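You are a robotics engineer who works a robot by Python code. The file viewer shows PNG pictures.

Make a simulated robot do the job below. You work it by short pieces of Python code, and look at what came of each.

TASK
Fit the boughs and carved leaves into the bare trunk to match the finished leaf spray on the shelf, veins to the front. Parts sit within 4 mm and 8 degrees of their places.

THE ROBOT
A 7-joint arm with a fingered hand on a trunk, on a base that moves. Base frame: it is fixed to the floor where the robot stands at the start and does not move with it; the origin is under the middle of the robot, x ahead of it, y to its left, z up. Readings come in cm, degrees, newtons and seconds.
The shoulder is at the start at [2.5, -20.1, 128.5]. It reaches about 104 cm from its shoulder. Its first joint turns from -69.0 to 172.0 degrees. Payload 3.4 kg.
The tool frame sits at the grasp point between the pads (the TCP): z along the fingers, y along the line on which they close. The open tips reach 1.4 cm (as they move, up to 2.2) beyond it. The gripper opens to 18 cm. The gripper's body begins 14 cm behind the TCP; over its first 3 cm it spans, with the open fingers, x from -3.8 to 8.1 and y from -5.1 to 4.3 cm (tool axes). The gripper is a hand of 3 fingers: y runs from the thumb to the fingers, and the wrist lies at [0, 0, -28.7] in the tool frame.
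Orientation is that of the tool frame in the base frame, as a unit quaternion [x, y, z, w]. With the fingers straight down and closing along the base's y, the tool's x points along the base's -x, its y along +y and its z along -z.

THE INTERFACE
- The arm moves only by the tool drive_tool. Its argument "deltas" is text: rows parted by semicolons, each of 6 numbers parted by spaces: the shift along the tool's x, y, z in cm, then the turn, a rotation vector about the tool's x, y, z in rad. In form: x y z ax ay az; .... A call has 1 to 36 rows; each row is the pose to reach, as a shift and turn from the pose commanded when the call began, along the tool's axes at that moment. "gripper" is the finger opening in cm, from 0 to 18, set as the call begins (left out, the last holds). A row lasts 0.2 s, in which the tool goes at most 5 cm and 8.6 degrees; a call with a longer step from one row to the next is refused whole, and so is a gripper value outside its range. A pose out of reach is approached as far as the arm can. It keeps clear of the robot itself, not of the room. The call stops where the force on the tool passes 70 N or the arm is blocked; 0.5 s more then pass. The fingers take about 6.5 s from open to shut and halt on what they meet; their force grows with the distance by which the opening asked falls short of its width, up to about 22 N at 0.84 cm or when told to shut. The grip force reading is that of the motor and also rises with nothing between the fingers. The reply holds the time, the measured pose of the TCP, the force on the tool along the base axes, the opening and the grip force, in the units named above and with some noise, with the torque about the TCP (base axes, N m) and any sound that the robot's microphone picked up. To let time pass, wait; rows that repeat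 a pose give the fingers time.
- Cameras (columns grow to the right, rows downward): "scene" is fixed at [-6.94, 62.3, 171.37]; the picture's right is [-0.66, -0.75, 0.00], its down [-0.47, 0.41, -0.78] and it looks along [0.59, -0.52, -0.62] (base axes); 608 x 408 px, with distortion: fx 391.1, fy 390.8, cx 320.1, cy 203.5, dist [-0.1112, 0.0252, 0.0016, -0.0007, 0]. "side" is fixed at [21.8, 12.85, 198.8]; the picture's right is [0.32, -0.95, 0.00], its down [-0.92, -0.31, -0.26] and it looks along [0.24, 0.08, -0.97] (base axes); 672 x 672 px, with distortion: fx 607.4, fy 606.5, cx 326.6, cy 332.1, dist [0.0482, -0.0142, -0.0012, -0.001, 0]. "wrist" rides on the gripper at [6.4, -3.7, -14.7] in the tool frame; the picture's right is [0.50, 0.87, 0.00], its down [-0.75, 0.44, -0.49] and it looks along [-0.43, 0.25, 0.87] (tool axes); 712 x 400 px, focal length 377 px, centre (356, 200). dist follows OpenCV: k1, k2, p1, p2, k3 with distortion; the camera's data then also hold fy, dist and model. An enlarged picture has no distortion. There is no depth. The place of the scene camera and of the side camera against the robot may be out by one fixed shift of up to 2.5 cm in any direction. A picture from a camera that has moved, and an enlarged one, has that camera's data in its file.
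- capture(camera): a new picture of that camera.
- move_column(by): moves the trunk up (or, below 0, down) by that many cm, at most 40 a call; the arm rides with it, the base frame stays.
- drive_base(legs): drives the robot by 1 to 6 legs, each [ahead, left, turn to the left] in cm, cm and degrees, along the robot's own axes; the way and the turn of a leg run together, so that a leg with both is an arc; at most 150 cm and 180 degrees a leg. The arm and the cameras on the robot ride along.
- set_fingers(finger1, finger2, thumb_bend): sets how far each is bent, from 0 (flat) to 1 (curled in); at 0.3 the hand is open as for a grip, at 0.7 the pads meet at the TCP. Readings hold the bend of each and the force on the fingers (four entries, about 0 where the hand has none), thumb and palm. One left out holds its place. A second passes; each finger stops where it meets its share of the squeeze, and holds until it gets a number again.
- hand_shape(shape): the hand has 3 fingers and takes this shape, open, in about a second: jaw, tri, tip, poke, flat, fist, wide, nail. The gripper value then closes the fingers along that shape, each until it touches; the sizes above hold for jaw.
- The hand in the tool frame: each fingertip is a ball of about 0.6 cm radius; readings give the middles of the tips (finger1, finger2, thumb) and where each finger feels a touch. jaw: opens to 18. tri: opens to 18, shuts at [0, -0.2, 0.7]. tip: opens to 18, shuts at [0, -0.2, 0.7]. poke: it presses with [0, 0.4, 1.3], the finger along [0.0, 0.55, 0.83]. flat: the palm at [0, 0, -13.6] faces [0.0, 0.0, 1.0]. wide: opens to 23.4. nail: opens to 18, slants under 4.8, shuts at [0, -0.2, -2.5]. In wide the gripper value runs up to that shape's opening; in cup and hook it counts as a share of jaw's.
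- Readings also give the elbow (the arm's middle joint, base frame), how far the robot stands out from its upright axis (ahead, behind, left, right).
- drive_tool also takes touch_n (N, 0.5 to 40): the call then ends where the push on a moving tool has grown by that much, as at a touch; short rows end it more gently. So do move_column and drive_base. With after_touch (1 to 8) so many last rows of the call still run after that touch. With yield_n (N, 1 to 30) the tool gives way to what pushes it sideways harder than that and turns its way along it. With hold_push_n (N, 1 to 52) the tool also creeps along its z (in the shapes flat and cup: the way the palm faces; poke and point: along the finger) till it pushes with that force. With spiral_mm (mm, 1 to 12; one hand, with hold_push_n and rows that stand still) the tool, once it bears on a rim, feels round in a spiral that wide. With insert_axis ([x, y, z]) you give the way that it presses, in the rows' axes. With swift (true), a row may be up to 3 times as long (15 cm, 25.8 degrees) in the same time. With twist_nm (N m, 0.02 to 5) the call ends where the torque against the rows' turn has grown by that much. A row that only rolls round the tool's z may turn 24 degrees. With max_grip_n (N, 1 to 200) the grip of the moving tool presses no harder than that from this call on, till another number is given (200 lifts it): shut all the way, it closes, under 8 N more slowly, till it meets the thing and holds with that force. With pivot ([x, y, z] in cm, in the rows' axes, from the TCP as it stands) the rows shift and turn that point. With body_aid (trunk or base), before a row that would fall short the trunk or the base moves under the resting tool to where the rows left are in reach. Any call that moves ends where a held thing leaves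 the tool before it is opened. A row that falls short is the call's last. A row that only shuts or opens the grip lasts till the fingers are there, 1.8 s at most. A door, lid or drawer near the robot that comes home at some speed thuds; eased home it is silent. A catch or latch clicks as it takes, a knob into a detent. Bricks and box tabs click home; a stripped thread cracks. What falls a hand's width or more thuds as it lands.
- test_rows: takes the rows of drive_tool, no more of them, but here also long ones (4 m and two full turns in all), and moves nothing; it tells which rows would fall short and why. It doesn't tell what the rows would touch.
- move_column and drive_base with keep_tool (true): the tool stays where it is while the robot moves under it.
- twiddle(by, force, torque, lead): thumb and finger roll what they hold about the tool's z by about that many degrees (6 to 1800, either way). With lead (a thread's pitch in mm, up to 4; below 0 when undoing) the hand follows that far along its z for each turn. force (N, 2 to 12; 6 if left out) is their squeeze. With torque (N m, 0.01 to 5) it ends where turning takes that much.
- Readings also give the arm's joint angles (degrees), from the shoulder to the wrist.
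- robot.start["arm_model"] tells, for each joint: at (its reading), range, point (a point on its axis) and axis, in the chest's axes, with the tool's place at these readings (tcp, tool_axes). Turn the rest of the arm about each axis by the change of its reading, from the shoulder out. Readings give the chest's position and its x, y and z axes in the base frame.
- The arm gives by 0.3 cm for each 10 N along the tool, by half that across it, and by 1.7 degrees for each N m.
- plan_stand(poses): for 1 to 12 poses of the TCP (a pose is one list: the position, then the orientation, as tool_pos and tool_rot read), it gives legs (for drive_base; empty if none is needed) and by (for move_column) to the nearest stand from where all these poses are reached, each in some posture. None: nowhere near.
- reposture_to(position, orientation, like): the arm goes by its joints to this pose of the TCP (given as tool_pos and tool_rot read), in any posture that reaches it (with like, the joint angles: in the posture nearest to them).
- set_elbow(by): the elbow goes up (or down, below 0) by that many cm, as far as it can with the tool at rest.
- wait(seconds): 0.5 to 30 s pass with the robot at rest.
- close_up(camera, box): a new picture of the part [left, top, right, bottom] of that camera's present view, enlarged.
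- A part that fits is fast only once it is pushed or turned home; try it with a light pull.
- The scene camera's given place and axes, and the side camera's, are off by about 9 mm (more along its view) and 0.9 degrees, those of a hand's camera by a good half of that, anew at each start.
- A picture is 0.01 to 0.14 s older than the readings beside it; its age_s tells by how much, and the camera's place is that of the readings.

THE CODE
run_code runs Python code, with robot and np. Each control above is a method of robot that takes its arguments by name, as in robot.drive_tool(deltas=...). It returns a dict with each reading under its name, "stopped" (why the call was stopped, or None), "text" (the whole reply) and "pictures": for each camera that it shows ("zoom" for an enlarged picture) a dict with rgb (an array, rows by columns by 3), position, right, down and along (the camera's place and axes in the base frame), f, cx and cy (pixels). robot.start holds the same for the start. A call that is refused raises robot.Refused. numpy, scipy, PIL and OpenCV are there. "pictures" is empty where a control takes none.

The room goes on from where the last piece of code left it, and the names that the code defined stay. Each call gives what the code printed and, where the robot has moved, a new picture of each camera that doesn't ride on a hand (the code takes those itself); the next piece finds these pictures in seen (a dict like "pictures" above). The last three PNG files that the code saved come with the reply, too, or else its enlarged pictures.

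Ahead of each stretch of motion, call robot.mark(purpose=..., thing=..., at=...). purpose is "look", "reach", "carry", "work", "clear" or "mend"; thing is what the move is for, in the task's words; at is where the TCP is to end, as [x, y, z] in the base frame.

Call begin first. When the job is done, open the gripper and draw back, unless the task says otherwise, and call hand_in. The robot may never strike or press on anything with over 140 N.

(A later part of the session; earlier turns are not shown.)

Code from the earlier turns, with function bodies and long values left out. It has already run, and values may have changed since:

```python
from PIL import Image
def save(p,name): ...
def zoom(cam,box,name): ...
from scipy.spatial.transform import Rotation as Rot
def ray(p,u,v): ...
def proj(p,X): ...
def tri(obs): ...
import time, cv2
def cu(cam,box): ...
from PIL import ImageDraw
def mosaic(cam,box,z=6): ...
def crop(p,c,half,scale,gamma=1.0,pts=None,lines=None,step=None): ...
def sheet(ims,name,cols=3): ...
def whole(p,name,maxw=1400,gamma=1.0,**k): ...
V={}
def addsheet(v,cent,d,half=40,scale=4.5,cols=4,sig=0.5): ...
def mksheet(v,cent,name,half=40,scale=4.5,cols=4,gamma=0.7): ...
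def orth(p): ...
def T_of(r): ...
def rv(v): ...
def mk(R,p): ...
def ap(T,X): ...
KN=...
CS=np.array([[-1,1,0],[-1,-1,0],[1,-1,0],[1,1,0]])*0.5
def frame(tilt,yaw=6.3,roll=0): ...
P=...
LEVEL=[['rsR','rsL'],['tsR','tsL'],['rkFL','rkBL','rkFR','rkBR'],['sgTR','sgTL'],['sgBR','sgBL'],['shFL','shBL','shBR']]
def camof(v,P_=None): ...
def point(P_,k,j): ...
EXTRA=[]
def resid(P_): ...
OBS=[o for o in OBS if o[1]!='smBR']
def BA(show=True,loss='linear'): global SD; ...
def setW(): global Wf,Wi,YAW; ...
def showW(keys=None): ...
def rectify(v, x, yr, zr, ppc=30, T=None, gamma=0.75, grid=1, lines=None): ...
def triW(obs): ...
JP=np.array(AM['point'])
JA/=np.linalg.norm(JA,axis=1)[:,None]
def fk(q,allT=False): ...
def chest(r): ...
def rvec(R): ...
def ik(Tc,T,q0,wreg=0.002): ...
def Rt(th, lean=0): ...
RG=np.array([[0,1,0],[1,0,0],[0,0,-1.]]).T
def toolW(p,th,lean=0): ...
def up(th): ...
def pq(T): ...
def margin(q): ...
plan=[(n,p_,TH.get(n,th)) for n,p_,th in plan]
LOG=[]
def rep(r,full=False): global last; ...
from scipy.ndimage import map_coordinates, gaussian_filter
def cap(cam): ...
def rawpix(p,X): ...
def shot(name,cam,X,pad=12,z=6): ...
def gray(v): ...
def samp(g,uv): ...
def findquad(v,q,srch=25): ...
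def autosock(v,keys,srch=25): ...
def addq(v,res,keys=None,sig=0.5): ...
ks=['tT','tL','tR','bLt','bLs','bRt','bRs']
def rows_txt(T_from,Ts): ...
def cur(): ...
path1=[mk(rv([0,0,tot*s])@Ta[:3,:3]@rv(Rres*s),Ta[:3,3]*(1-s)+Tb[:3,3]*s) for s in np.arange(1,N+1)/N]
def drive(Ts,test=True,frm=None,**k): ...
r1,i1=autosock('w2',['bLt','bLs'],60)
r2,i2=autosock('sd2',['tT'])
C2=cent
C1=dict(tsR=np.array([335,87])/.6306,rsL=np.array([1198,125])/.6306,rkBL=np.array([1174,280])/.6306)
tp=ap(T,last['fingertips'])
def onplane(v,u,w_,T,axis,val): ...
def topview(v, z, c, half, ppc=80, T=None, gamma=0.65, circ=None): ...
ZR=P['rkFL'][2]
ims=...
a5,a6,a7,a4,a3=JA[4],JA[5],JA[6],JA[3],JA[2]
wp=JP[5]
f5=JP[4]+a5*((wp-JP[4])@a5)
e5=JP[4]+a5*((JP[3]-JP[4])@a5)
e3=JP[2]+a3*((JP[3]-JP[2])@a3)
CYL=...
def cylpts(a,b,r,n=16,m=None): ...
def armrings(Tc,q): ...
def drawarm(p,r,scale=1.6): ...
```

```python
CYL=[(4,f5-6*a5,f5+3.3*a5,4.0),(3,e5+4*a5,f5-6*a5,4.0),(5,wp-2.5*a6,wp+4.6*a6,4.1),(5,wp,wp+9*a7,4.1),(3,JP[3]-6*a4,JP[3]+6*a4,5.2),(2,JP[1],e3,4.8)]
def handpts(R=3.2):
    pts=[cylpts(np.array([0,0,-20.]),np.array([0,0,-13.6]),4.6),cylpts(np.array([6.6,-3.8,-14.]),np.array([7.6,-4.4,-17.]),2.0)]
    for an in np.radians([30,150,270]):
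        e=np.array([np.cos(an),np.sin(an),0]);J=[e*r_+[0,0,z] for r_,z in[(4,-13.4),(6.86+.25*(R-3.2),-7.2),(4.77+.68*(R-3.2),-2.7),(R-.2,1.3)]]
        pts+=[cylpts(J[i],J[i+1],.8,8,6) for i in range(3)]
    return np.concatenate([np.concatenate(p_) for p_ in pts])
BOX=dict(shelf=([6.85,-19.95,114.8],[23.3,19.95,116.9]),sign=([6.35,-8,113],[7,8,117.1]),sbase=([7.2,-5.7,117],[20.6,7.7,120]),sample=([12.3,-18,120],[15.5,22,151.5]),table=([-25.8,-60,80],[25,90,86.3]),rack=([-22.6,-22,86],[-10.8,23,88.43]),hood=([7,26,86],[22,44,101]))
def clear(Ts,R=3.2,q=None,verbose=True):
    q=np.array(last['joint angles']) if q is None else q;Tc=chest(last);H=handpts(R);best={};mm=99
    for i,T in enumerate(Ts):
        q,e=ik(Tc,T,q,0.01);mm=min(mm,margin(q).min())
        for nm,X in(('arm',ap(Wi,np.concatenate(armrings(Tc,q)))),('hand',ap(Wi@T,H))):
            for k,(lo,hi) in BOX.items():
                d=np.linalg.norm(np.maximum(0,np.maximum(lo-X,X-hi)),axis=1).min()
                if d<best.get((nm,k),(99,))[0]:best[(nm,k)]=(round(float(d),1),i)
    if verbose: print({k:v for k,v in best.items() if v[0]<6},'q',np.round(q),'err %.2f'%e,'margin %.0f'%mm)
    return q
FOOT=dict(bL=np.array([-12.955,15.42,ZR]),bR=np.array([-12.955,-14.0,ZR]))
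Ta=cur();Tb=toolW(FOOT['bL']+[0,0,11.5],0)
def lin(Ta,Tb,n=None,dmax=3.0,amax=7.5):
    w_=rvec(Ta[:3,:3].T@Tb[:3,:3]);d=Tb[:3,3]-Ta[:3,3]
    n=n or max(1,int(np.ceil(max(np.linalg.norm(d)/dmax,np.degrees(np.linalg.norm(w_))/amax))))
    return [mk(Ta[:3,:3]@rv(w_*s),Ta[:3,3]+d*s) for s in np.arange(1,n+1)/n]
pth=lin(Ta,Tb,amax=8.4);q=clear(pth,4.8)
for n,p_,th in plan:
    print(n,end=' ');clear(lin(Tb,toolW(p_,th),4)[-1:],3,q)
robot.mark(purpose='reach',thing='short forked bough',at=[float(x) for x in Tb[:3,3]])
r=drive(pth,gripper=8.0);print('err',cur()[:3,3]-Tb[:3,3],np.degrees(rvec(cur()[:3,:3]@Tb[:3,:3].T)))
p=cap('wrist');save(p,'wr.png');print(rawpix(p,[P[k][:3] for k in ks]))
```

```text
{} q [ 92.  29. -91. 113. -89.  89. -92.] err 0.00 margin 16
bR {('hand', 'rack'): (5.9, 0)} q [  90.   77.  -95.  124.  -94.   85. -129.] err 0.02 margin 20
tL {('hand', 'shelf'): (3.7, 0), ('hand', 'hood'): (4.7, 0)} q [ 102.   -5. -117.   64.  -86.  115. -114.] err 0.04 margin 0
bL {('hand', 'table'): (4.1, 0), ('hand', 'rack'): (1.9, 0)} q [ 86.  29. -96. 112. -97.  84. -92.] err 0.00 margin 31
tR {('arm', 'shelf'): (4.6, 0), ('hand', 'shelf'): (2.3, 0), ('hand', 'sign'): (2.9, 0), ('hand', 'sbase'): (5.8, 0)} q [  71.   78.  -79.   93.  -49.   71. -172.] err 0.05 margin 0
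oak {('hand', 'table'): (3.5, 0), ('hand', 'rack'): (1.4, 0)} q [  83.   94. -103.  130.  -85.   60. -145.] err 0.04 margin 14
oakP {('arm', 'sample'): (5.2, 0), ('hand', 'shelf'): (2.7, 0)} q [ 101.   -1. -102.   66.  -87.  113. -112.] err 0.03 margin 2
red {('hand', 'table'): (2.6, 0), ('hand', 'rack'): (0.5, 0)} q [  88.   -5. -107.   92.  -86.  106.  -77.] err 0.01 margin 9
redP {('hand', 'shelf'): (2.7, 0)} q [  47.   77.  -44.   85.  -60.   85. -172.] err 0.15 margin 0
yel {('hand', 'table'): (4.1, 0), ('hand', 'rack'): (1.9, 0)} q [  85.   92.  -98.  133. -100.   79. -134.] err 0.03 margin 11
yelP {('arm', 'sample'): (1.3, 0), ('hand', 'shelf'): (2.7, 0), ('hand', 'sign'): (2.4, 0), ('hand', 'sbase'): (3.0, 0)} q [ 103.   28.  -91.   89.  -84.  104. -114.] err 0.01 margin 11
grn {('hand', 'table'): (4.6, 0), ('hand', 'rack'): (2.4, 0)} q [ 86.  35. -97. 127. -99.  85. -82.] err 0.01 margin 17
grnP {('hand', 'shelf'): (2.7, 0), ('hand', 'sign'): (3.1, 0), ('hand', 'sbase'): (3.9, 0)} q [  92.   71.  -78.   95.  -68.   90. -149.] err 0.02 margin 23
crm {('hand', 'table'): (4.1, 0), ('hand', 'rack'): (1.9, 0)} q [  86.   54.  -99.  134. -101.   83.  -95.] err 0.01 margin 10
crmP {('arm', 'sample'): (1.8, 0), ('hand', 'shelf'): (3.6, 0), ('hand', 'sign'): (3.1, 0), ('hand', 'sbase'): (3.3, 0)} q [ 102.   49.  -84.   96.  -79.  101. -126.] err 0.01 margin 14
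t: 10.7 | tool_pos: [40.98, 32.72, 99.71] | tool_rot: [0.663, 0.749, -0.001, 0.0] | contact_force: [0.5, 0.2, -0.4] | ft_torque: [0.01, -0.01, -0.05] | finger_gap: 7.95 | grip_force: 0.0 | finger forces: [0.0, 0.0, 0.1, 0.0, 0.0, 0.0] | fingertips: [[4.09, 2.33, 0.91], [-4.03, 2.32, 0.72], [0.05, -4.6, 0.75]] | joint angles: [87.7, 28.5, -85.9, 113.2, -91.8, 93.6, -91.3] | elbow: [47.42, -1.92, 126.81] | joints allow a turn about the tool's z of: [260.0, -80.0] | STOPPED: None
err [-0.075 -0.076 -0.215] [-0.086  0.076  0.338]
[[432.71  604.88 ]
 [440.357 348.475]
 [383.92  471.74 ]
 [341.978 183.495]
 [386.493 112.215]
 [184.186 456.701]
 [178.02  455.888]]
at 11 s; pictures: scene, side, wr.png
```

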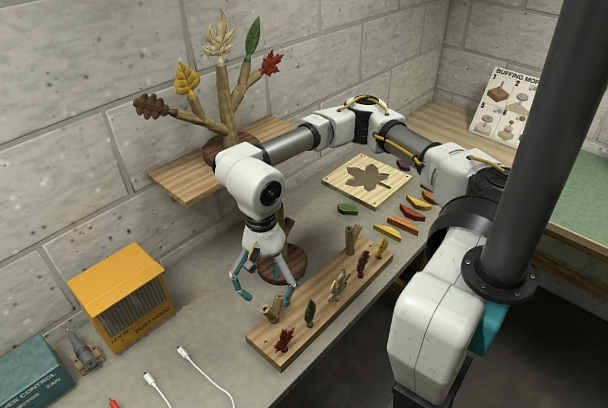

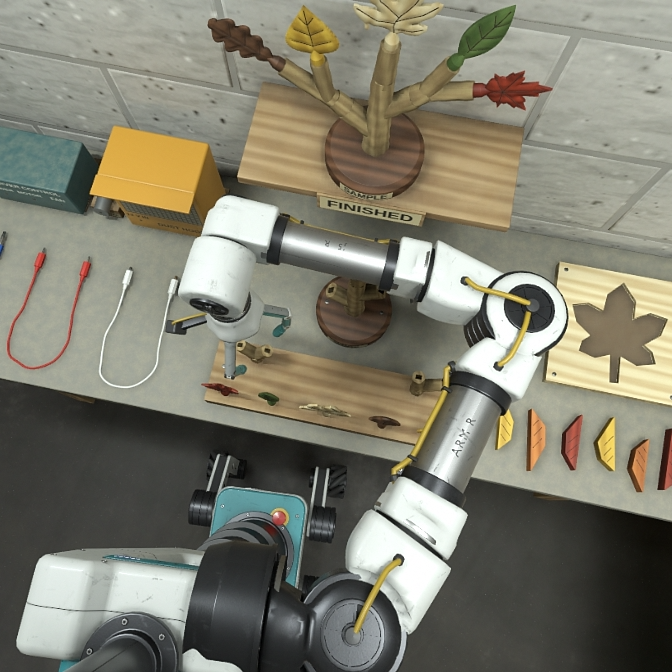

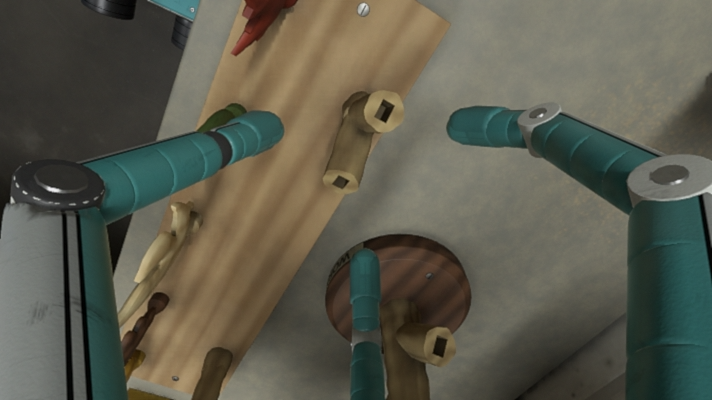

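```python
Tcmd=path1[15]@np.linalg.inv(Ta)@Tb
def dT(A_,B_): return np.r_[Wi[:3,:3]@(A_[:3,3]-B_[:3,3]),np.degrees(Wi[:3,:3]@rvec(A_[:3,:3]@B_[:3,:3].T))]
print('meas-cmd',dT(cur(),Tcmd))
shot('w3','wrist',[P[k][:3] for k in ['bLt','bLs','rsL','rkBL','tL','rsR']],pad=20)
shot('sd3','side',[P[k][:3] for k in ['bRt','bRs']],pad=20)
r1,i1=autosock('w3',['bLt','bLs','tL'],40);r2,i2=autosock('sd3',['bRt','bRs'],8)
C3={k:proj(camof('w3'),P[k]) for k in['rsL','rkBL','tsL','rsR']}
sheet([crop(V['w3'],c,40,4.5,.7) for c in C3.values()]+i1+i2,'q.png',4)
for v in['w0','w1','w2','w3']:
    Tt=T_of(V[v].get('r',robot.start));M=np.linalg.inv(Tt)@mk(orth(V[v]),V[v]['position']);print(M[:3,3],np.degrees(rvec(M[:3,:3])))
```

```text
meas-cmd [-0.239 -0.098  0.04  -0.209  0.498  0.111]
w3 bLt shift [-7.675 -6.028] score 1.00
w3 bLs shift [-11.344  -5.517] score 1.00
w3 tL shift [ -2.829 -13.063] score 1.00
sd3 bRt shift [ 0.122 -0.509] score 1.00
sd3 bRs shift [-1.035  1.185] score 0.45
[  6.442  -3.563 -14.814] [-26.777 -15.482  58.515]
[  6.2    -3.681 -14.959] [-26.571 -15.419  58.802]
[  6.368  -3.703 -14.803] [-26.582 -15.464  58.533]
[  6.528  -3.725 -14.893] [-26.772 -15.24   58.622]
at 11 s; pictures: q.png
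```

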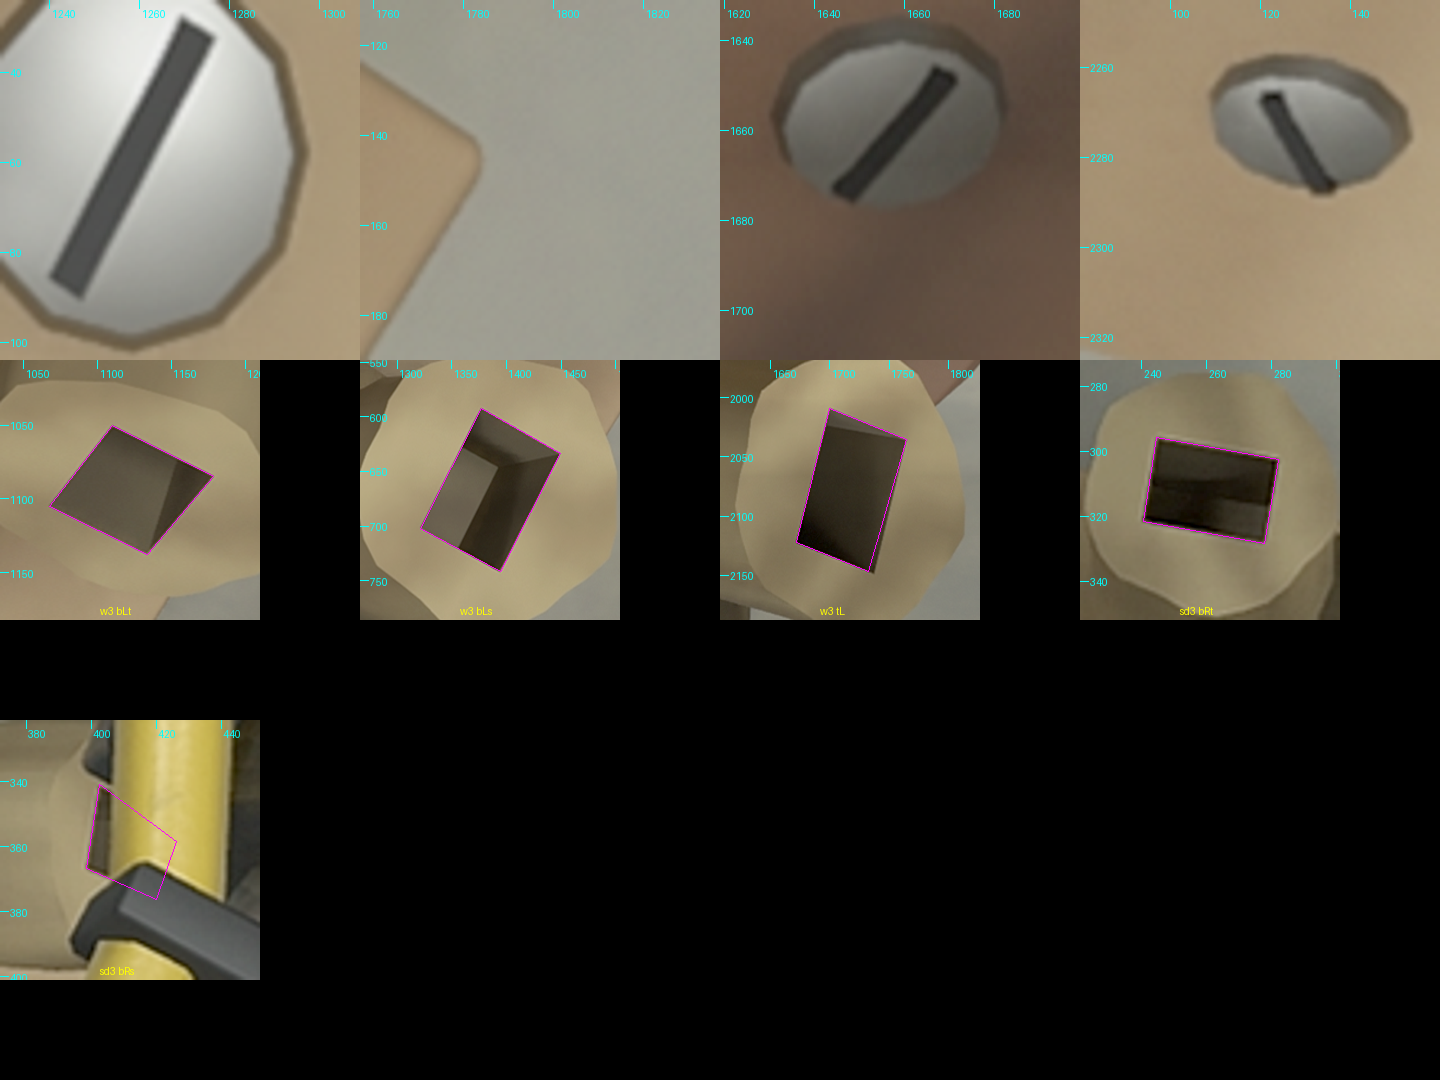

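```python
addq('w3',r1,['bLt','bLs'],0.7);addq('sd3',r2,['bRt'])
addsheet('w3',C3,dict(rsL=(132,157,1),rkBL=(490,153,2),tsL=(894,134,1),rsR=(1297,143,1)))
BA(show=False)
r1,i1=autosock('w3',['tL'],10);addq('w3',r1,sig=0.7);sheet(i1,'q.png')
BA(show=['c_wrist','v_w0','v_w1','v_w2','v_w3','szS','szB']+ks)
setW();print(np.degrees(YAW),Wf[:3,3]);showW(ks+['rsL','rkFL'])
tl=np.radians(29.5);rr=np.array([.5,np.sqrt(3)/2,0]);al=np.array([-np.sqrt(3)/2*np.sin(tl),.5*np.sin(tl),np.cos(tl)])
MN=mk(np.stack([rr,np.cross(al,rr),al],1),[6.4,-3.695,-14.72]);print(np.degrees(rvec(MN[:3,:3])))
def toolof(p): return mk(orth(p),p['position'])@np.linalg.inv(MN)
for v in['w0','w1','w2','w3']:
    r_=V[v].get('r',robot.start);print(v,'reading-cam',dT(T_of(r_),toolof(V[v])),' fk-cam',dT(chest(r_)@fk(r_['joint angles']),toolof(V[v])))
D1=np.linalg.inv(T_of(LOG[0]))@path1[15];D2=np.linalg.inv(Ta)@Tb
print('track',dT(toolof(V['w2']),toolof(V['w1'])@D1),dT(toolof(V['w3']),toolof(V['w1'])@D1@D2))
```

```text
rms 0.5145673436873502 409 154 4
w3 tL shift [ 1.49  -1.738] score 1.00
rms 0.51996152005403 417 154 3
c_wrist [-0.218 -0.335  0.308] [-0.234 -0.586  0.742] [-0.] [0.027 0.04  0.074]
v_w0 [ 0.034 -0.032  0.011] [-0.075  0.01   0.052] [] [0.027 0.026 0.025]
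v_w1 [-0.026 -0.016 -0.013] [0.005 0.059 0.126] [] [0.027 0.027 0.023]
v_w2 [-0.019  0.004 -0.028] [ 0.009  0.008 -0.052] [] [0.028 0.028 0.024]
v_w3 [0.029 0.028 0.027] [-0.058 -0.069 -0.163] [] [0.026 0.026 0.026]
szS [0.722 1.022] [0.003 0.003]
szB [0.998 1.398] [0.006 0.007]
tT [ 55.753  18.631 107.6  ] [0.036 0.034 0.077] Z [ 0.009 -0.048  0.999] Y [-0.113  0.992  0.048] [0.502 0.629 0.309]
tL [55.207 23.377 95.124] [0.038 0.034 0.087] Z [-0.085  0.74   0.668] Y [-0.077  0.663 -0.745] [0.4   0.549 0.292]
tR [56.193 14.8   99.95 ] [0.043 0.037 0.083] Z [ 0.086 -0.715  0.694] Y [-0.076  0.69   0.72 ] [0.273 0.392 0.285]
bLt [41.318 30.302 95.027] [0.026 0.024 0.084] Z [ 0.051 -0.436  0.899] Y [-0.104  0.893  0.439] [0.382 0.52  0.204]
bLs [40.762 35.061 95.183] [0.026 0.024 0.084] Z [-0.044  0.372  0.927] Y [-0.106  0.921 -0.374] [0.587 0.791 0.209]
bRt [44.311  4.61  98.337] [0.046 0.037 0.083] Z [0.002 0.11  0.994] Y [-0.118  0.987 -0.109] [1.541 1.674 0.498]
bRs [44.845  0.073 96.321] [0.068 0.046 0.151] Z [ 0.079 -0.615  0.785] Y [-0.095  0.779  0.62 ] [0.759 1.152 0.539]
6.657400945676289 [55.721 18.946  0.   ]
tT [ -0.005  -0.317 107.6  ] tiltLeft -2.8  back 0.2 roll -0.2
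tL [ 0.003  4.461 95.124] tiltLeft 48.1  back 0.1 roll -0.0
tR [-0.011 -4.173 99.95 ] tiltLeft -46.1  back 0.1 roll -0.3
bLt [-12.989  12.949  95.027] tiltLeft -26.0  back 0.0 roll -0.0
bLs [-12.99   17.741  95.183] tiltLeft 22.0  back -0.0 roll -0.1
bRt [-12.994 -12.917  98.337] tiltLeft 6.3  back 0.8 roll 0.2
bRs [-12.99  -17.485  96.321] tiltLeft -38.3  back 0.4 roll 0.2
rsL [-15.986  20.991  88.536] 
rkFL [-22.66   22.974  88.353] 
[-26.731 -15.433  58.619]
w0 reading-cam [ 0.011 -0.143 -0.103  0.012  0.077 -0.089]  fk-cam [-0.184  0.097  0.067 -0.1   -0.105 -0.005]
w1 reading-cam [-0.183  0.015 -0.22   0.099 -0.111  0.179]  fk-cam [-0.594  0.214 -0.092 -0.07  -0.187  0.153]
w2 reading-cam [-0.013 -0.043 -0.07  -0.092  0.127 -0.067]  fk-cam [-0.321  0.179 -0.008 -0.217 -0.031 -0.151]
w3 reading-cam [-0.005 -0.166 -0.165 -0.137  0.118 -0.047]  fk-cam [-0.332  0.151  0.128 -0.149 -0.038 -0.012]
track [-0.14   0.105  0.104  0.059  0.176  0.019] [-0.324  0.15  -0.025  0.027  0.269  0.338]
at 11 s; pictures: q.png
```

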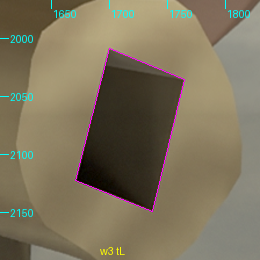

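```python
MN[2,3]=-14.75
def cur():
    if 'Tw' not in LOG[-1]: LOG[-1]['Tw']=toolof(cap('wrist'))
    return LOG[-1]['Tw']
def poseW(T=None):
    T=Wi@(cur() if T is None else T);R=T[:3,:3]@RG.T
    return '%s tilt %.2f back %.2f roll %.2f'%(T[:3,3],np.degrees(np.arctan2(R[1,2],R[2,2])),np.degrees(np.arcsin(R[0,2])),np.degrees(-np.arcsin(R[0,1])))
ZR=P['rkFL'][2];FOOT=dict(bL=np.array([-12.99,15.45,ZR]),bR=np.array([-12.99,-14.02,ZR]))
Tg=toolW(FOOT['bL']+[0,0,2.1],0);print(poseW())
robot.mark(purpose='reach',thing='short forked bough',at=[float(x) for x in Tg[:3,3]])
def ease(Ta,Tb,n):
    w_=rvec(Ta[:3,:3].T@Tb[:3,:3]);d=Tb[:3,3]-Ta[:3,3]
    return [mk(Ta[:3,:3]@rv(w_*s),Ta[:3,3]+d*s) for s in (1-np.cos(np.pi*np.arange(1,n+1)/n))/2]
r=drive(ease(cur(),Tg,7),gripper=7.2);print(poseW())
def look(name,X,cams=('scene','side'),pad=8,gamma=.75,maxw=700):
    ims=[]
    for c in cams:
        if c=='wr': ims.append(Image.fromarray(cap('wrist')['rgb']));continue
        v={'scene':'sc','side':'sd','wrist':'w'}[c]+name;p=shot(v,c,X,pad);h,w_=p['rgb'].shape[:2];s=min(1,maxw/max(h,w_));print(v,'scale %.4f'%s,'x0',len(ims))
        ims.append(crop(p,(w_//2,h//2),(w_//2,h//2),s,gamma))
    sheet(ims,'L%s.png'%name,3 if len(ims)<4 else 2)
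def around(T,r=3,z=(-4,4)): return ap(T,[[x,y,z_] for x in(-r,r) for y in(-r,r) for z_ in z])
look('4',around(cur()),('scene','side','wr'))
```

```text
[-13.039  15.556  99.845] tilt -0.06 back -0.03 roll 0.36
t: 12.5 | tool_pos: [41.18, 32.7, 90.56] | tool_rot: [0.666, 0.746, 0.002, 0.003] | contact_force: [0.3, -0.2, 0.8] | ft_torque: [0.01, 0.01, 0.0] | finger_gap: 7.16 | grip_force: 0.0 | finger forces: [0.0, 0.0, 0.2, 0.1, 0.0, 0.0] | fingertips: [[3.66, 2.06, 0.67], [-3.67, 2.04, 0.7], [-0.02, -4.2, 0.74]] | joint angles: [80.3, 28.8, -91.5, 111.7, -101.8, 87.6, -91.9] | elbow: [47.02, -1.68, 121.96] | joints allow a turn about the tool's z of: [270.0, -80.0] | STOPPED: None
[-12.775  15.319  90.56 ] tilt 0.06 back -0.36 roll -0.20
sc4 scale 1.0000 x0 0
sd4 scale 1.0000 x0 1
at 13 s; pictures: scene, side
```

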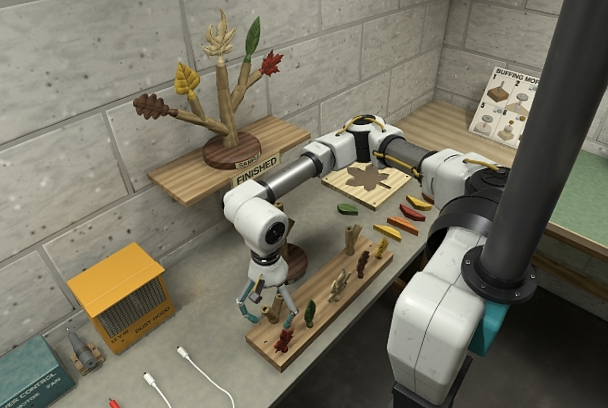

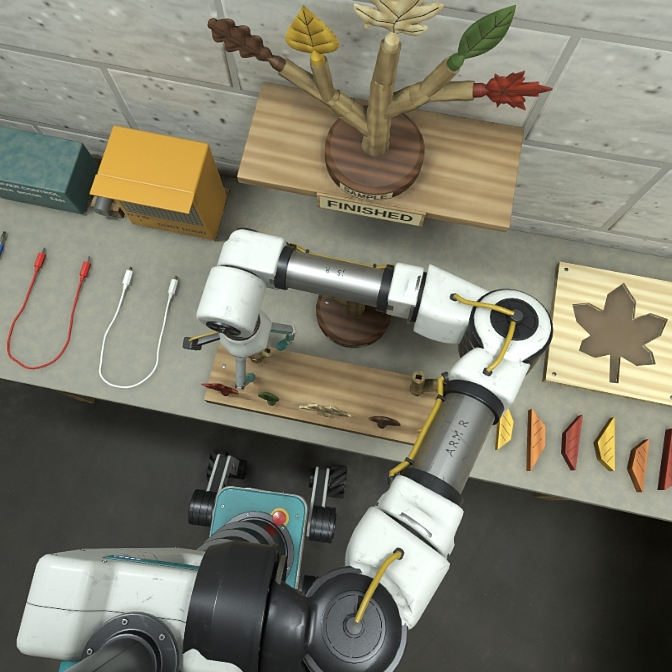

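```python
def look(name,X,cams=('scene','side'),pad=8,gamma=.75,maxw=660):
    ims=[]
    for c in cams:
        if c=='wr': ims.append(Image.fromarray(cap('wrist')['rgb']).crop((26,0,686,400)));continue
        v={'scene':'sc','side':'sd','wrist':'w'}[c]+name;p=shot(v,c,X,pad);h,w_=p['rgb'].shape[:2];s=min(1,maxw/max(h,w_))
        ims.append(crop(p,(w_//2,h//2),(w_//2,h//2),s,gamma))
    sheet(ims,'L%s.png'%name,3 if len(ims)<4 else 2)
shot('w4','wrist',[P[k][:3] for k in ['bLt','bLs','rsL','rkBL']],pad=50);whole(V['w4'],'a1.png',900)
r1,i1=autosock('w4',['bLt','bLs'],60)
C4={k:proj(camof('w4'),P[k]) for k in['rsL','rkBL']}
sheet([crop(V['w4'],c,60,3,.7,pts=[c]) for c in C4.values()]+i1,'q.png',4)
tp=ap(cur(),last['fingertips']);whole(V['sc4'],'a2.png',pts=proj(camof('sc4'),tp))
```

```text
a1.png scale 0.4339 (1622, 2074)
w4 bLt shift [14.539 -3.133] score 1.00
w4 bLs shift [17.286  7.986] score 1.00
a2.png scale 1 (629, 424)
at 13 s; pictures: a1.png, q.png, a2.png
```

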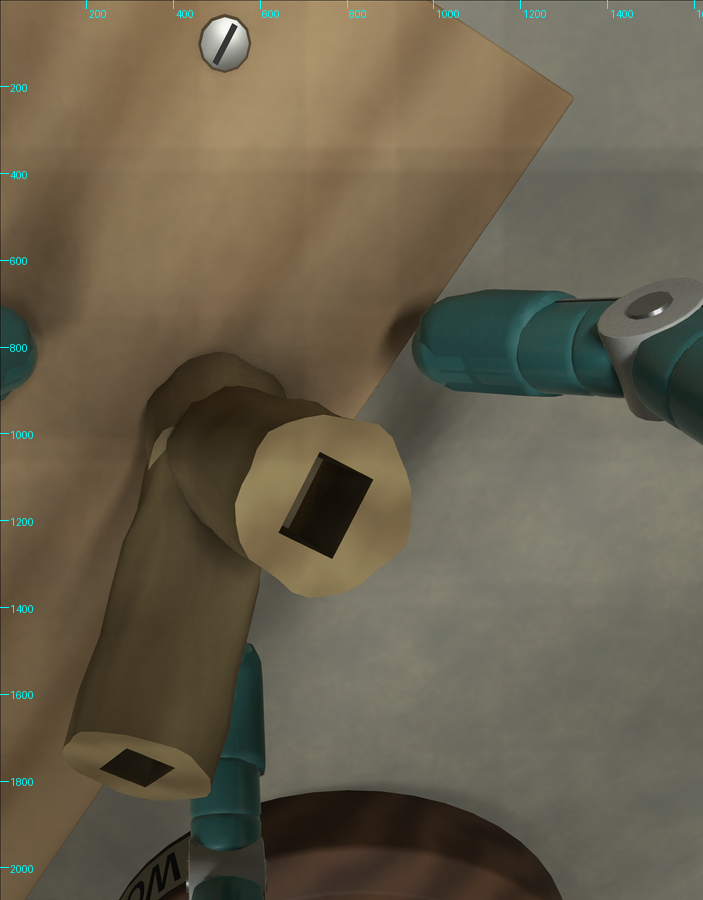

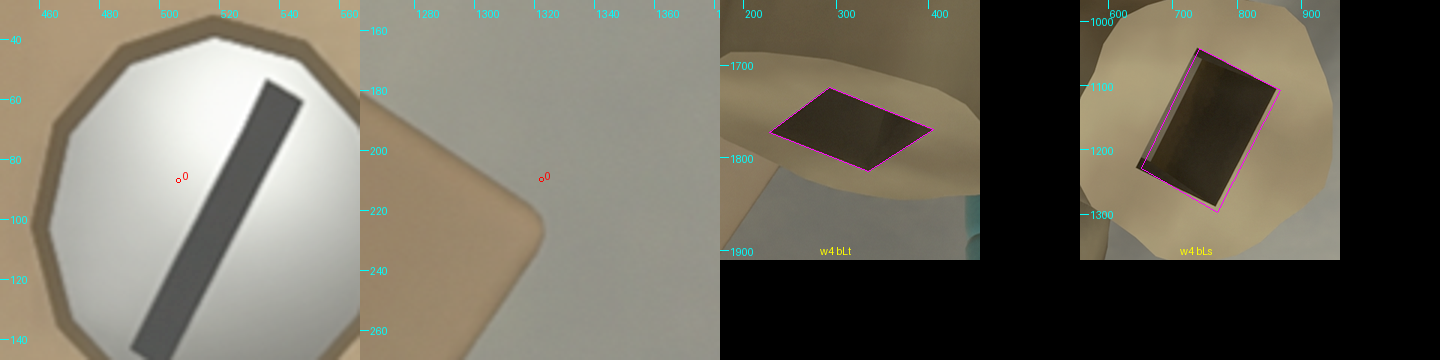

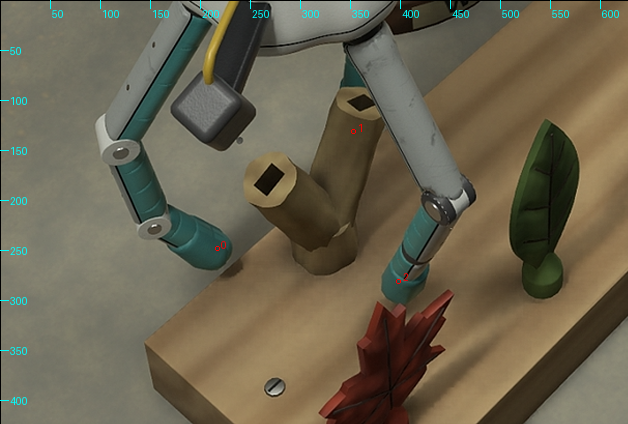

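```python
def gray(v):
    if 'g2' not in V[v]:
        a=V[v]['rgb'].astype(np.float32);V[v]['g2']=gaussian_filter(np.clip(0.8*(a[...,0]+a[...,1])-0.8*a[...,2],0,None),0.6)
    return V[v]['g2']
def findquad(v,q,srch=25):
    g=gray(v);c=q.mean(0);ins=[];outs=[]
    for i in range(4):
        a,b=q[i],q[(i+1)%4];n=np.array([b[1]-a[1],a[0]-b[0]]);n/=np.linalg.norm(n);n*=np.sign(n@(a-c))
        m=max(2,0.06*np.linalg.norm(b-a))
        for t in np.linspace(.15,.85,6):
            for mm in(m,m/2): ins.append(a+t*(b-a)-mm*n);outs.append(a+t*(b-a)+mm*n)
    st=max(1,srch//40)
    ins,outs=np.array(ins),np.array(outs);S=np.stack(np.meshgrid(np.arange(-srch,srch+1,st),np.arange(-srch,srch+1,st)),-1).reshape(-1,1,2)
    d=np.log(samp(g,outs+S)+5)-np.log(samp(g,ins+S)+5);sc=np.tanh(d/0.35).mean(1);q=q+S[sc.argmax(),0];best=sc.max()
    for rng in(max(3.5,0.06*np.ptp(q,axis=0).max()),3.5,2.5):
        c=q.mean(0);Ls=[]
        for i in range(4):
            a,b=q[i],q[(i+1)%4];n=np.array([b[1]-a[1],a[0]-b[0]]);n/=np.linalg.norm(n);n*=np.sign(n@(a-c));pts=[]
            s=np.arange(-rng,rng+.01,.25)
            for t in np.linspace(.15,.85,15):
                m=a+t*(b-a);gr=np.gradient(samp(g,m+s[:,None]*n));w_=np.clip(gr-0.5*gr.max(),0,None)*(np.abs(s-s[gr.argmax()])<2)
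                if w_.sum()>0: pts.append(m+n*(w_@s)/w_.sum())
            if len(pts)<4: return q,0
            vx,vy,x0,y0=[float(x) for x in cv2.fitLine(np.array(pts,np.float32),cv2.DIST_HUBER,0,.01,.01).ravel()];Ls.append(np.cross([x0,y0,1.],[x0+100*vx,y0+100*vy,1.]))
        q=np.array([(lambda h:h[:2]/h[2])(np.cross(Ls[i-1],Ls[i])) for i in range(4)])
    return q,best
r1,i1=autosock('w4',['bLt','bLs'],40);sheet(i1,'q.png');addq('w4',r1,sig=1.0)
addsheet('w4',C4,dict(rsL=(217,225,1.5),rkBL=(552,225,3)),half=60,scale=3)
P['bias']=np.zeros(3)
def vtool(v,P_=None):
    P_=P_ or P;p=V[v];camof(v);e=P_.get('v_'+v,np.zeros(6));return mk(rv(e[3:])@p['R0'],p['position']+e[:3])@np.linalg.inv(MN)
def smallrot(R): return np.array([R[2,1]-R[1,2],R[0,2]-R[2,0],R[1,0]-R[0,1]])/2
V['w0']['r']=robot.start
def resid(P_):
    C={v:camof(v,P_) for v in set(o[0] for o in OBS)|set(o[0] for o in KN)}
    r=[(proj(C[v],point(P_,k,j))-(u,w_))/s for v,k,j,u,w_,s in OBS]
    r+=[(proj(C[v],X)-(u,w_))/s for v,X,u,w_,s in KN]
    d=np.radians
    r+=[P_['c_scene']/[.5,.5,.9,d(.55),d(.55),d(.55),.002],P_['c_side']/[.5,.5,.9,d(.55),d(.55),d(.55),.002],P_['c_wrist']/[.3,.3,.5,d(.4),d(.4),d(.4),.002],P_['shift']/1.4,P_['bias']/.05]
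    for k in P_:
        if k.startswith('v_'):
            v=k[2:];T=vtool(v,P_)
            if 'meas' not in V[v]: V[v]['meas']=(toolof(V[v]),T_of(V[v]['r']))
            for M,b in zip(V[v]['meas'],(0,1)): r+=[(T[:3,3]+b*P_['bias']-M[:3,3])/.07,smallrot(T[:3,:3]@M[:3,:3].T)/d(.13)]
    for L in LEVEL:
        z=np.array([P_[k][2] for k in L]);r.append((z-z.mean())/0.02)
    for e in EXTRA: r.append(np.atleast_1d(e(P_)))
    return np.concatenate(r)
BA(show=['c_wrist','bias','szS','szB'])
setW();print(np.degrees(YAW),Wf[:3,3]);showW(ks+['rsL','rkFL'])
for v in['w0','w1','w2','w3','w4']: print(v,'cam',dT(V[v]['meas'][0],vtool(v)),'read',dT(V[v]['meas'][1],vtool(v)),'fk',dT(chest(V[v]['r'])@fk(V[v]['r']['joint angles']),vtool(v)))
print(poseW(vtool('w3')));print(poseW(vtool('w4')))
```

```text
w4 bLt shift [14.544 -3.118] score 1.00
w4 bLs shift [11.725  4.111] score 0.99
rms 0.47840936109684906 476 163 4
c_wrist [-0.258 -0.338  0.293] [-0.194 -0.542  0.643] [0.] [0.034 0.046 0.078]
bias [-0.028 -0.036 -0.048] [0.032 0.032 0.033]
szS [0.724 1.025] [0.002 0.003]
szB [0.999 1.4  ] [0.006 0.007]
6.756746790485393 [55.775 18.943  0.   ]
tT [ -0.002  -0.319 107.521] tiltLeft -2.9  back 0.3 roll -0.1
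tL [-0.001  4.462 95.036] tiltLeft 48.1  back 0.1 roll 0.0
tR [-0.005 -4.177 99.859] tiltLeft -46.1  back 0.1 roll -0.3
bLt [-13.003  12.957  94.939] tiltLeft -26.1  back -0.0 roll 0.0
bLs [-13.004  17.754  95.094] tiltLeft 22.2  back -0.4 roll -0.1
bRt [-13.003 -12.932  98.258] tiltLeft 6.2  back 1.2 roll 0.2
bRs [-12.996 -17.505  96.236] tiltLeft -38.4  back 0.5 roll 0.3
rsL [-16.003  21.005  88.446] 
rkFL [-22.686  22.989  88.262] 
w0 cam [-0.075  0.083  0.005  0.047 -0.024 -0.058] read [-0.064 -0.06  -0.068  0.06   0.053 -0.147] fk [-0.259  0.18   0.102 -0.052 -0.13  -0.062]
w1 cam [ 0.097  0.     0.051 -0.046 -0.012 -0.148] read [-0.086  0.016 -0.138  0.053 -0.123  0.031] fk [-0.497  0.215 -0.01  -0.116 -0.199  0.005]
w2 cam [ 0.02   0.013  0.068  0.039 -0.056  0.079] read [ 0.007 -0.03   0.029 -0.052  0.071  0.012] fk [-0.301  0.193  0.09  -0.178 -0.086 -0.072]
w3 cam [-0.073  0.011  0.022  0.133  0.059  0.179] read [-0.078 -0.155 -0.113 -0.003  0.178  0.132] fk [-0.405  0.163  0.18  -0.016  0.021  0.167]
w4 cam [ 0.072 -0.026 -0.039  0.022 -0.032 -0.014] read [-0.001  0.002 -0.04  -0.021 -0.068  0.015] fk [-0.219  0.099  0.188 -0.169 -0.219 -0.093]
[-12.993  15.577  99.823] tilt 0.07 back -0.09 roll 0.08
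[-12.874  15.377  90.6  ] tilt 0.08 back -0.33 roll -0.29
at 13 s; pictures: q.png
```

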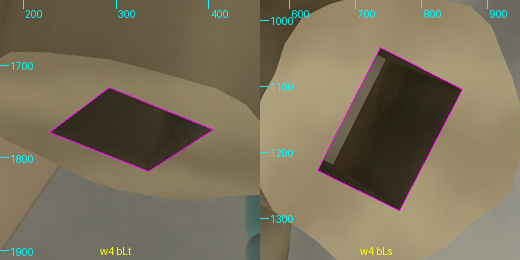

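```python
ZR=P['rkFL'][2];FOOT=dict(bL=np.array([-13.0,15.46,ZR]),bR=np.array([-13.0,-14.03,ZR]))
def meanT(Ts,w=None):
    return mk(Rot.from_matrix([T[:3,:3] for T in Ts]).mean(w).as_matrix(),np.average([T[:3,3] for T in Ts],0,w))
def cur():
    L=LOG[-1]
    if 'Tf' not in L:
        a=toolof(cap('wrist'));b=T_of(L);b[:3,3]-=P['bias'];c=chest(L)@fk(L['joint angles']);c[:3,3]-=Wf[:3,:3]@[-.33,.17,.12];c[:3,:3]=rv(Wf[:3,:3]@np.radians([.1,.12,0]))@c[:3,:3]
        L['Tm']=(a,b,c);L['Tf']=meanT([a,b,c],[1,1,.4])
    return LOG[-1]['Tf']
LOG[-1]['Tf']=vtool('w4')
Tg=toolW(FOOT['bL']+[0,0,2.1],0)
r=drive(lin(cur(),Tg,2)+[Tg]*9,gripper=0);print(poseW())
look('5',around(cur()),('scene','side','wr'))
```

```text
t: 15.2 | tool_pos: [41.08, 32.87, 90.28] | tool_rot: [0.667, 0.745, 0.001, -0.002] | contact_force: [-0.8, -0.3, -0.4] | mean force: [-0.26, -0.1, 0.01] | ft_torque: [0.01, 0.01, -0.01] | finger_gap: 2.04 | grip_force: 16.0 | finger forces: [13.2, 13.4, 0.0, 0.0, 14.3, 0.0] | fingertips: [[1.27, 0.85, 0.73], [-1.37, 0.88, 0.71], [0.02, -1.46, 0.57]] | touch: [[1.0, 0.73, 0.71], [-1.07, 0.66, 0.77], [-0.05, -1.0, 0.63]] | joint angles: [79.8, 28.8, -91.5, 111.6, -101.8, 87.1, -92.1] | elbow: [46.86, -2.14, 121.38] | joints allow a turn about the tool's z of: [270.0, -80.0] | STOPPED: None
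[-13.019  15.563  90.332] tilt -0.29 back 0.07 roll -0.38
at 15 s; pictures: scene, side, L5.png
```

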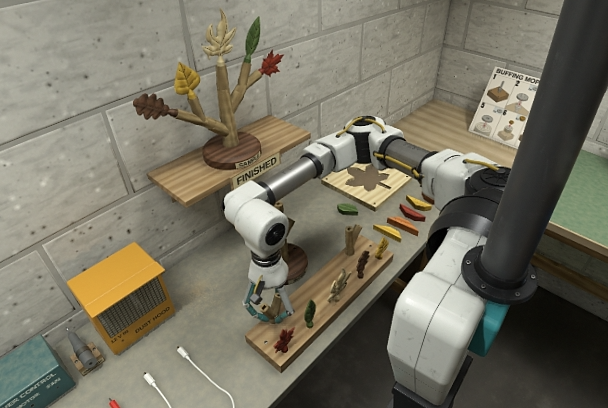

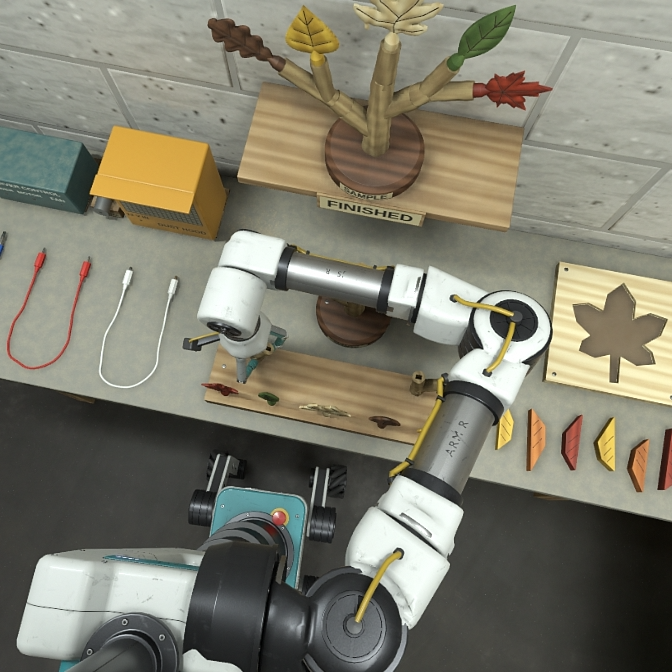

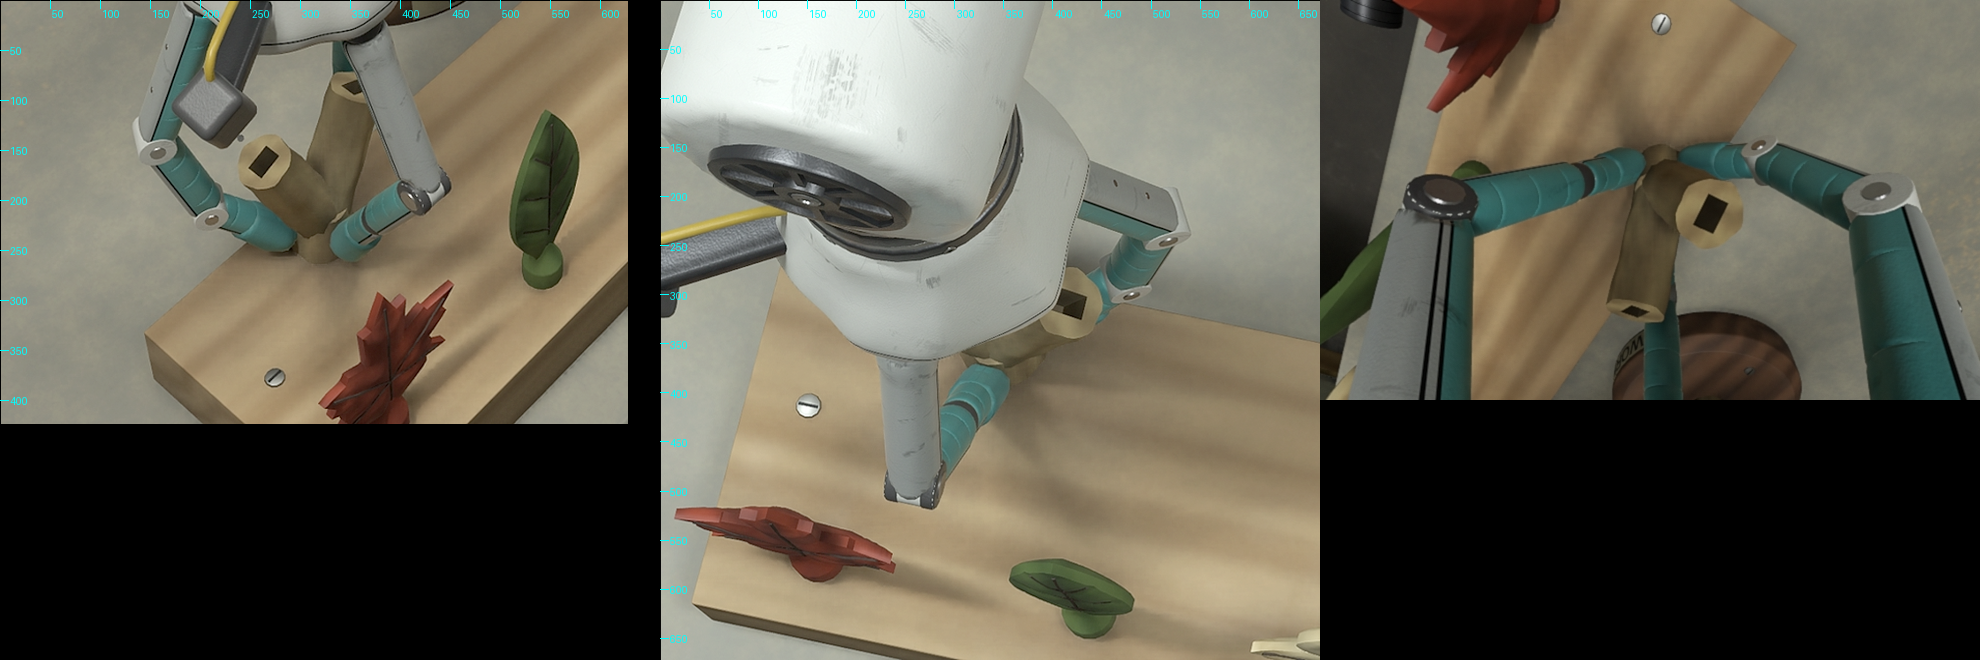

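```python
def sockW(k):
    p_=ap(Wi,P[k][:3]);R=Wi[:3,:3]@rv(P[k][3:]);return p_,np.degrees(np.arctan2(R[1,2],R[2,2]))
PART={}
for b,kk in dict(bL=['bLt','bLs'],bR=['bRt','bRs']).items():
    PART[b]={}
    for k in kk:
        p_,th=sockW(k);d=p_-FOOT[b];d[0]=0;PART[b][k]=mk(Rt(th),d);print(k,d,th)
def corners(T,big=False): return ap(T,CS*np.r_[P['szB' if big else 'szS'],0])
Tgrip=cur();G=np.linalg.inv(Tgrip)@Wf@mk(np.eye(3),FOOT['bL'])
Tl=toolW(ap(Wi,Tgrip[:3,3])+[0,0,6],0)
robot.mark(purpose='carry',thing='short forked bough',at=[float(x) for x in ap(Wf,sockW('tR')[0]+2.1*up(-46.1))])
Tl[:3,:3]=Tgrip[:3,:3]
r=drive([mk(Tgrip[:3,:3],Tgrip[:3,3]+[0,0,z]) for z in(.4,1.1,1.9,2.8,4,5.3,6.3,7)]);print(poseW())
look('6',around(cur(),3,(-4,10)),('scene','side','wr'))
```

```text
bLt [ 0.    -2.503  6.677] -26.060781706772776
bLs [0.    2.294 6.832] 22.23612481737739
bRt [0.    1.098 9.996] 6.22355495780632
bRs [ 0.    -3.475  7.974] -38.40674809339723
t: 17.2 | tool_pos: [40.95, 32.76, 97.17] | tool_rot: [0.666, 0.746, 0.003, -0.003] | contact_force: [1.0, 0.0, -0.5] | ft_torque: [-0.03, -0.03, -0.01] | finger_gap: 2.11 | grip_force: 15.3 | finger forces: [14.4, 15.1, 0.1, 0.0, 13.3, 0.0] | fingertips: [[1.27, 0.85, 0.73], [-1.39, 0.93, 0.63], [0.07, -1.28, 0.62]] | touch: [[0.97, 0.76, 0.65], [-1.07, 0.76, 0.78], [-0.04, -1.0, 0.61]] | joint angles: [85.1, 28.9, -87.0, 113.3, -94.9, 92.0, -91.1] | elbow: [47.24, -2.1, 125.01] | joints allow a turn about the tool's z of: [270.0, -80.0] | STOPPED: None
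[-13.112  15.528  97.196] tilt -0.45 back -0.02 roll -0.30
at 17 s; pictures: scene, side, L6.png
```

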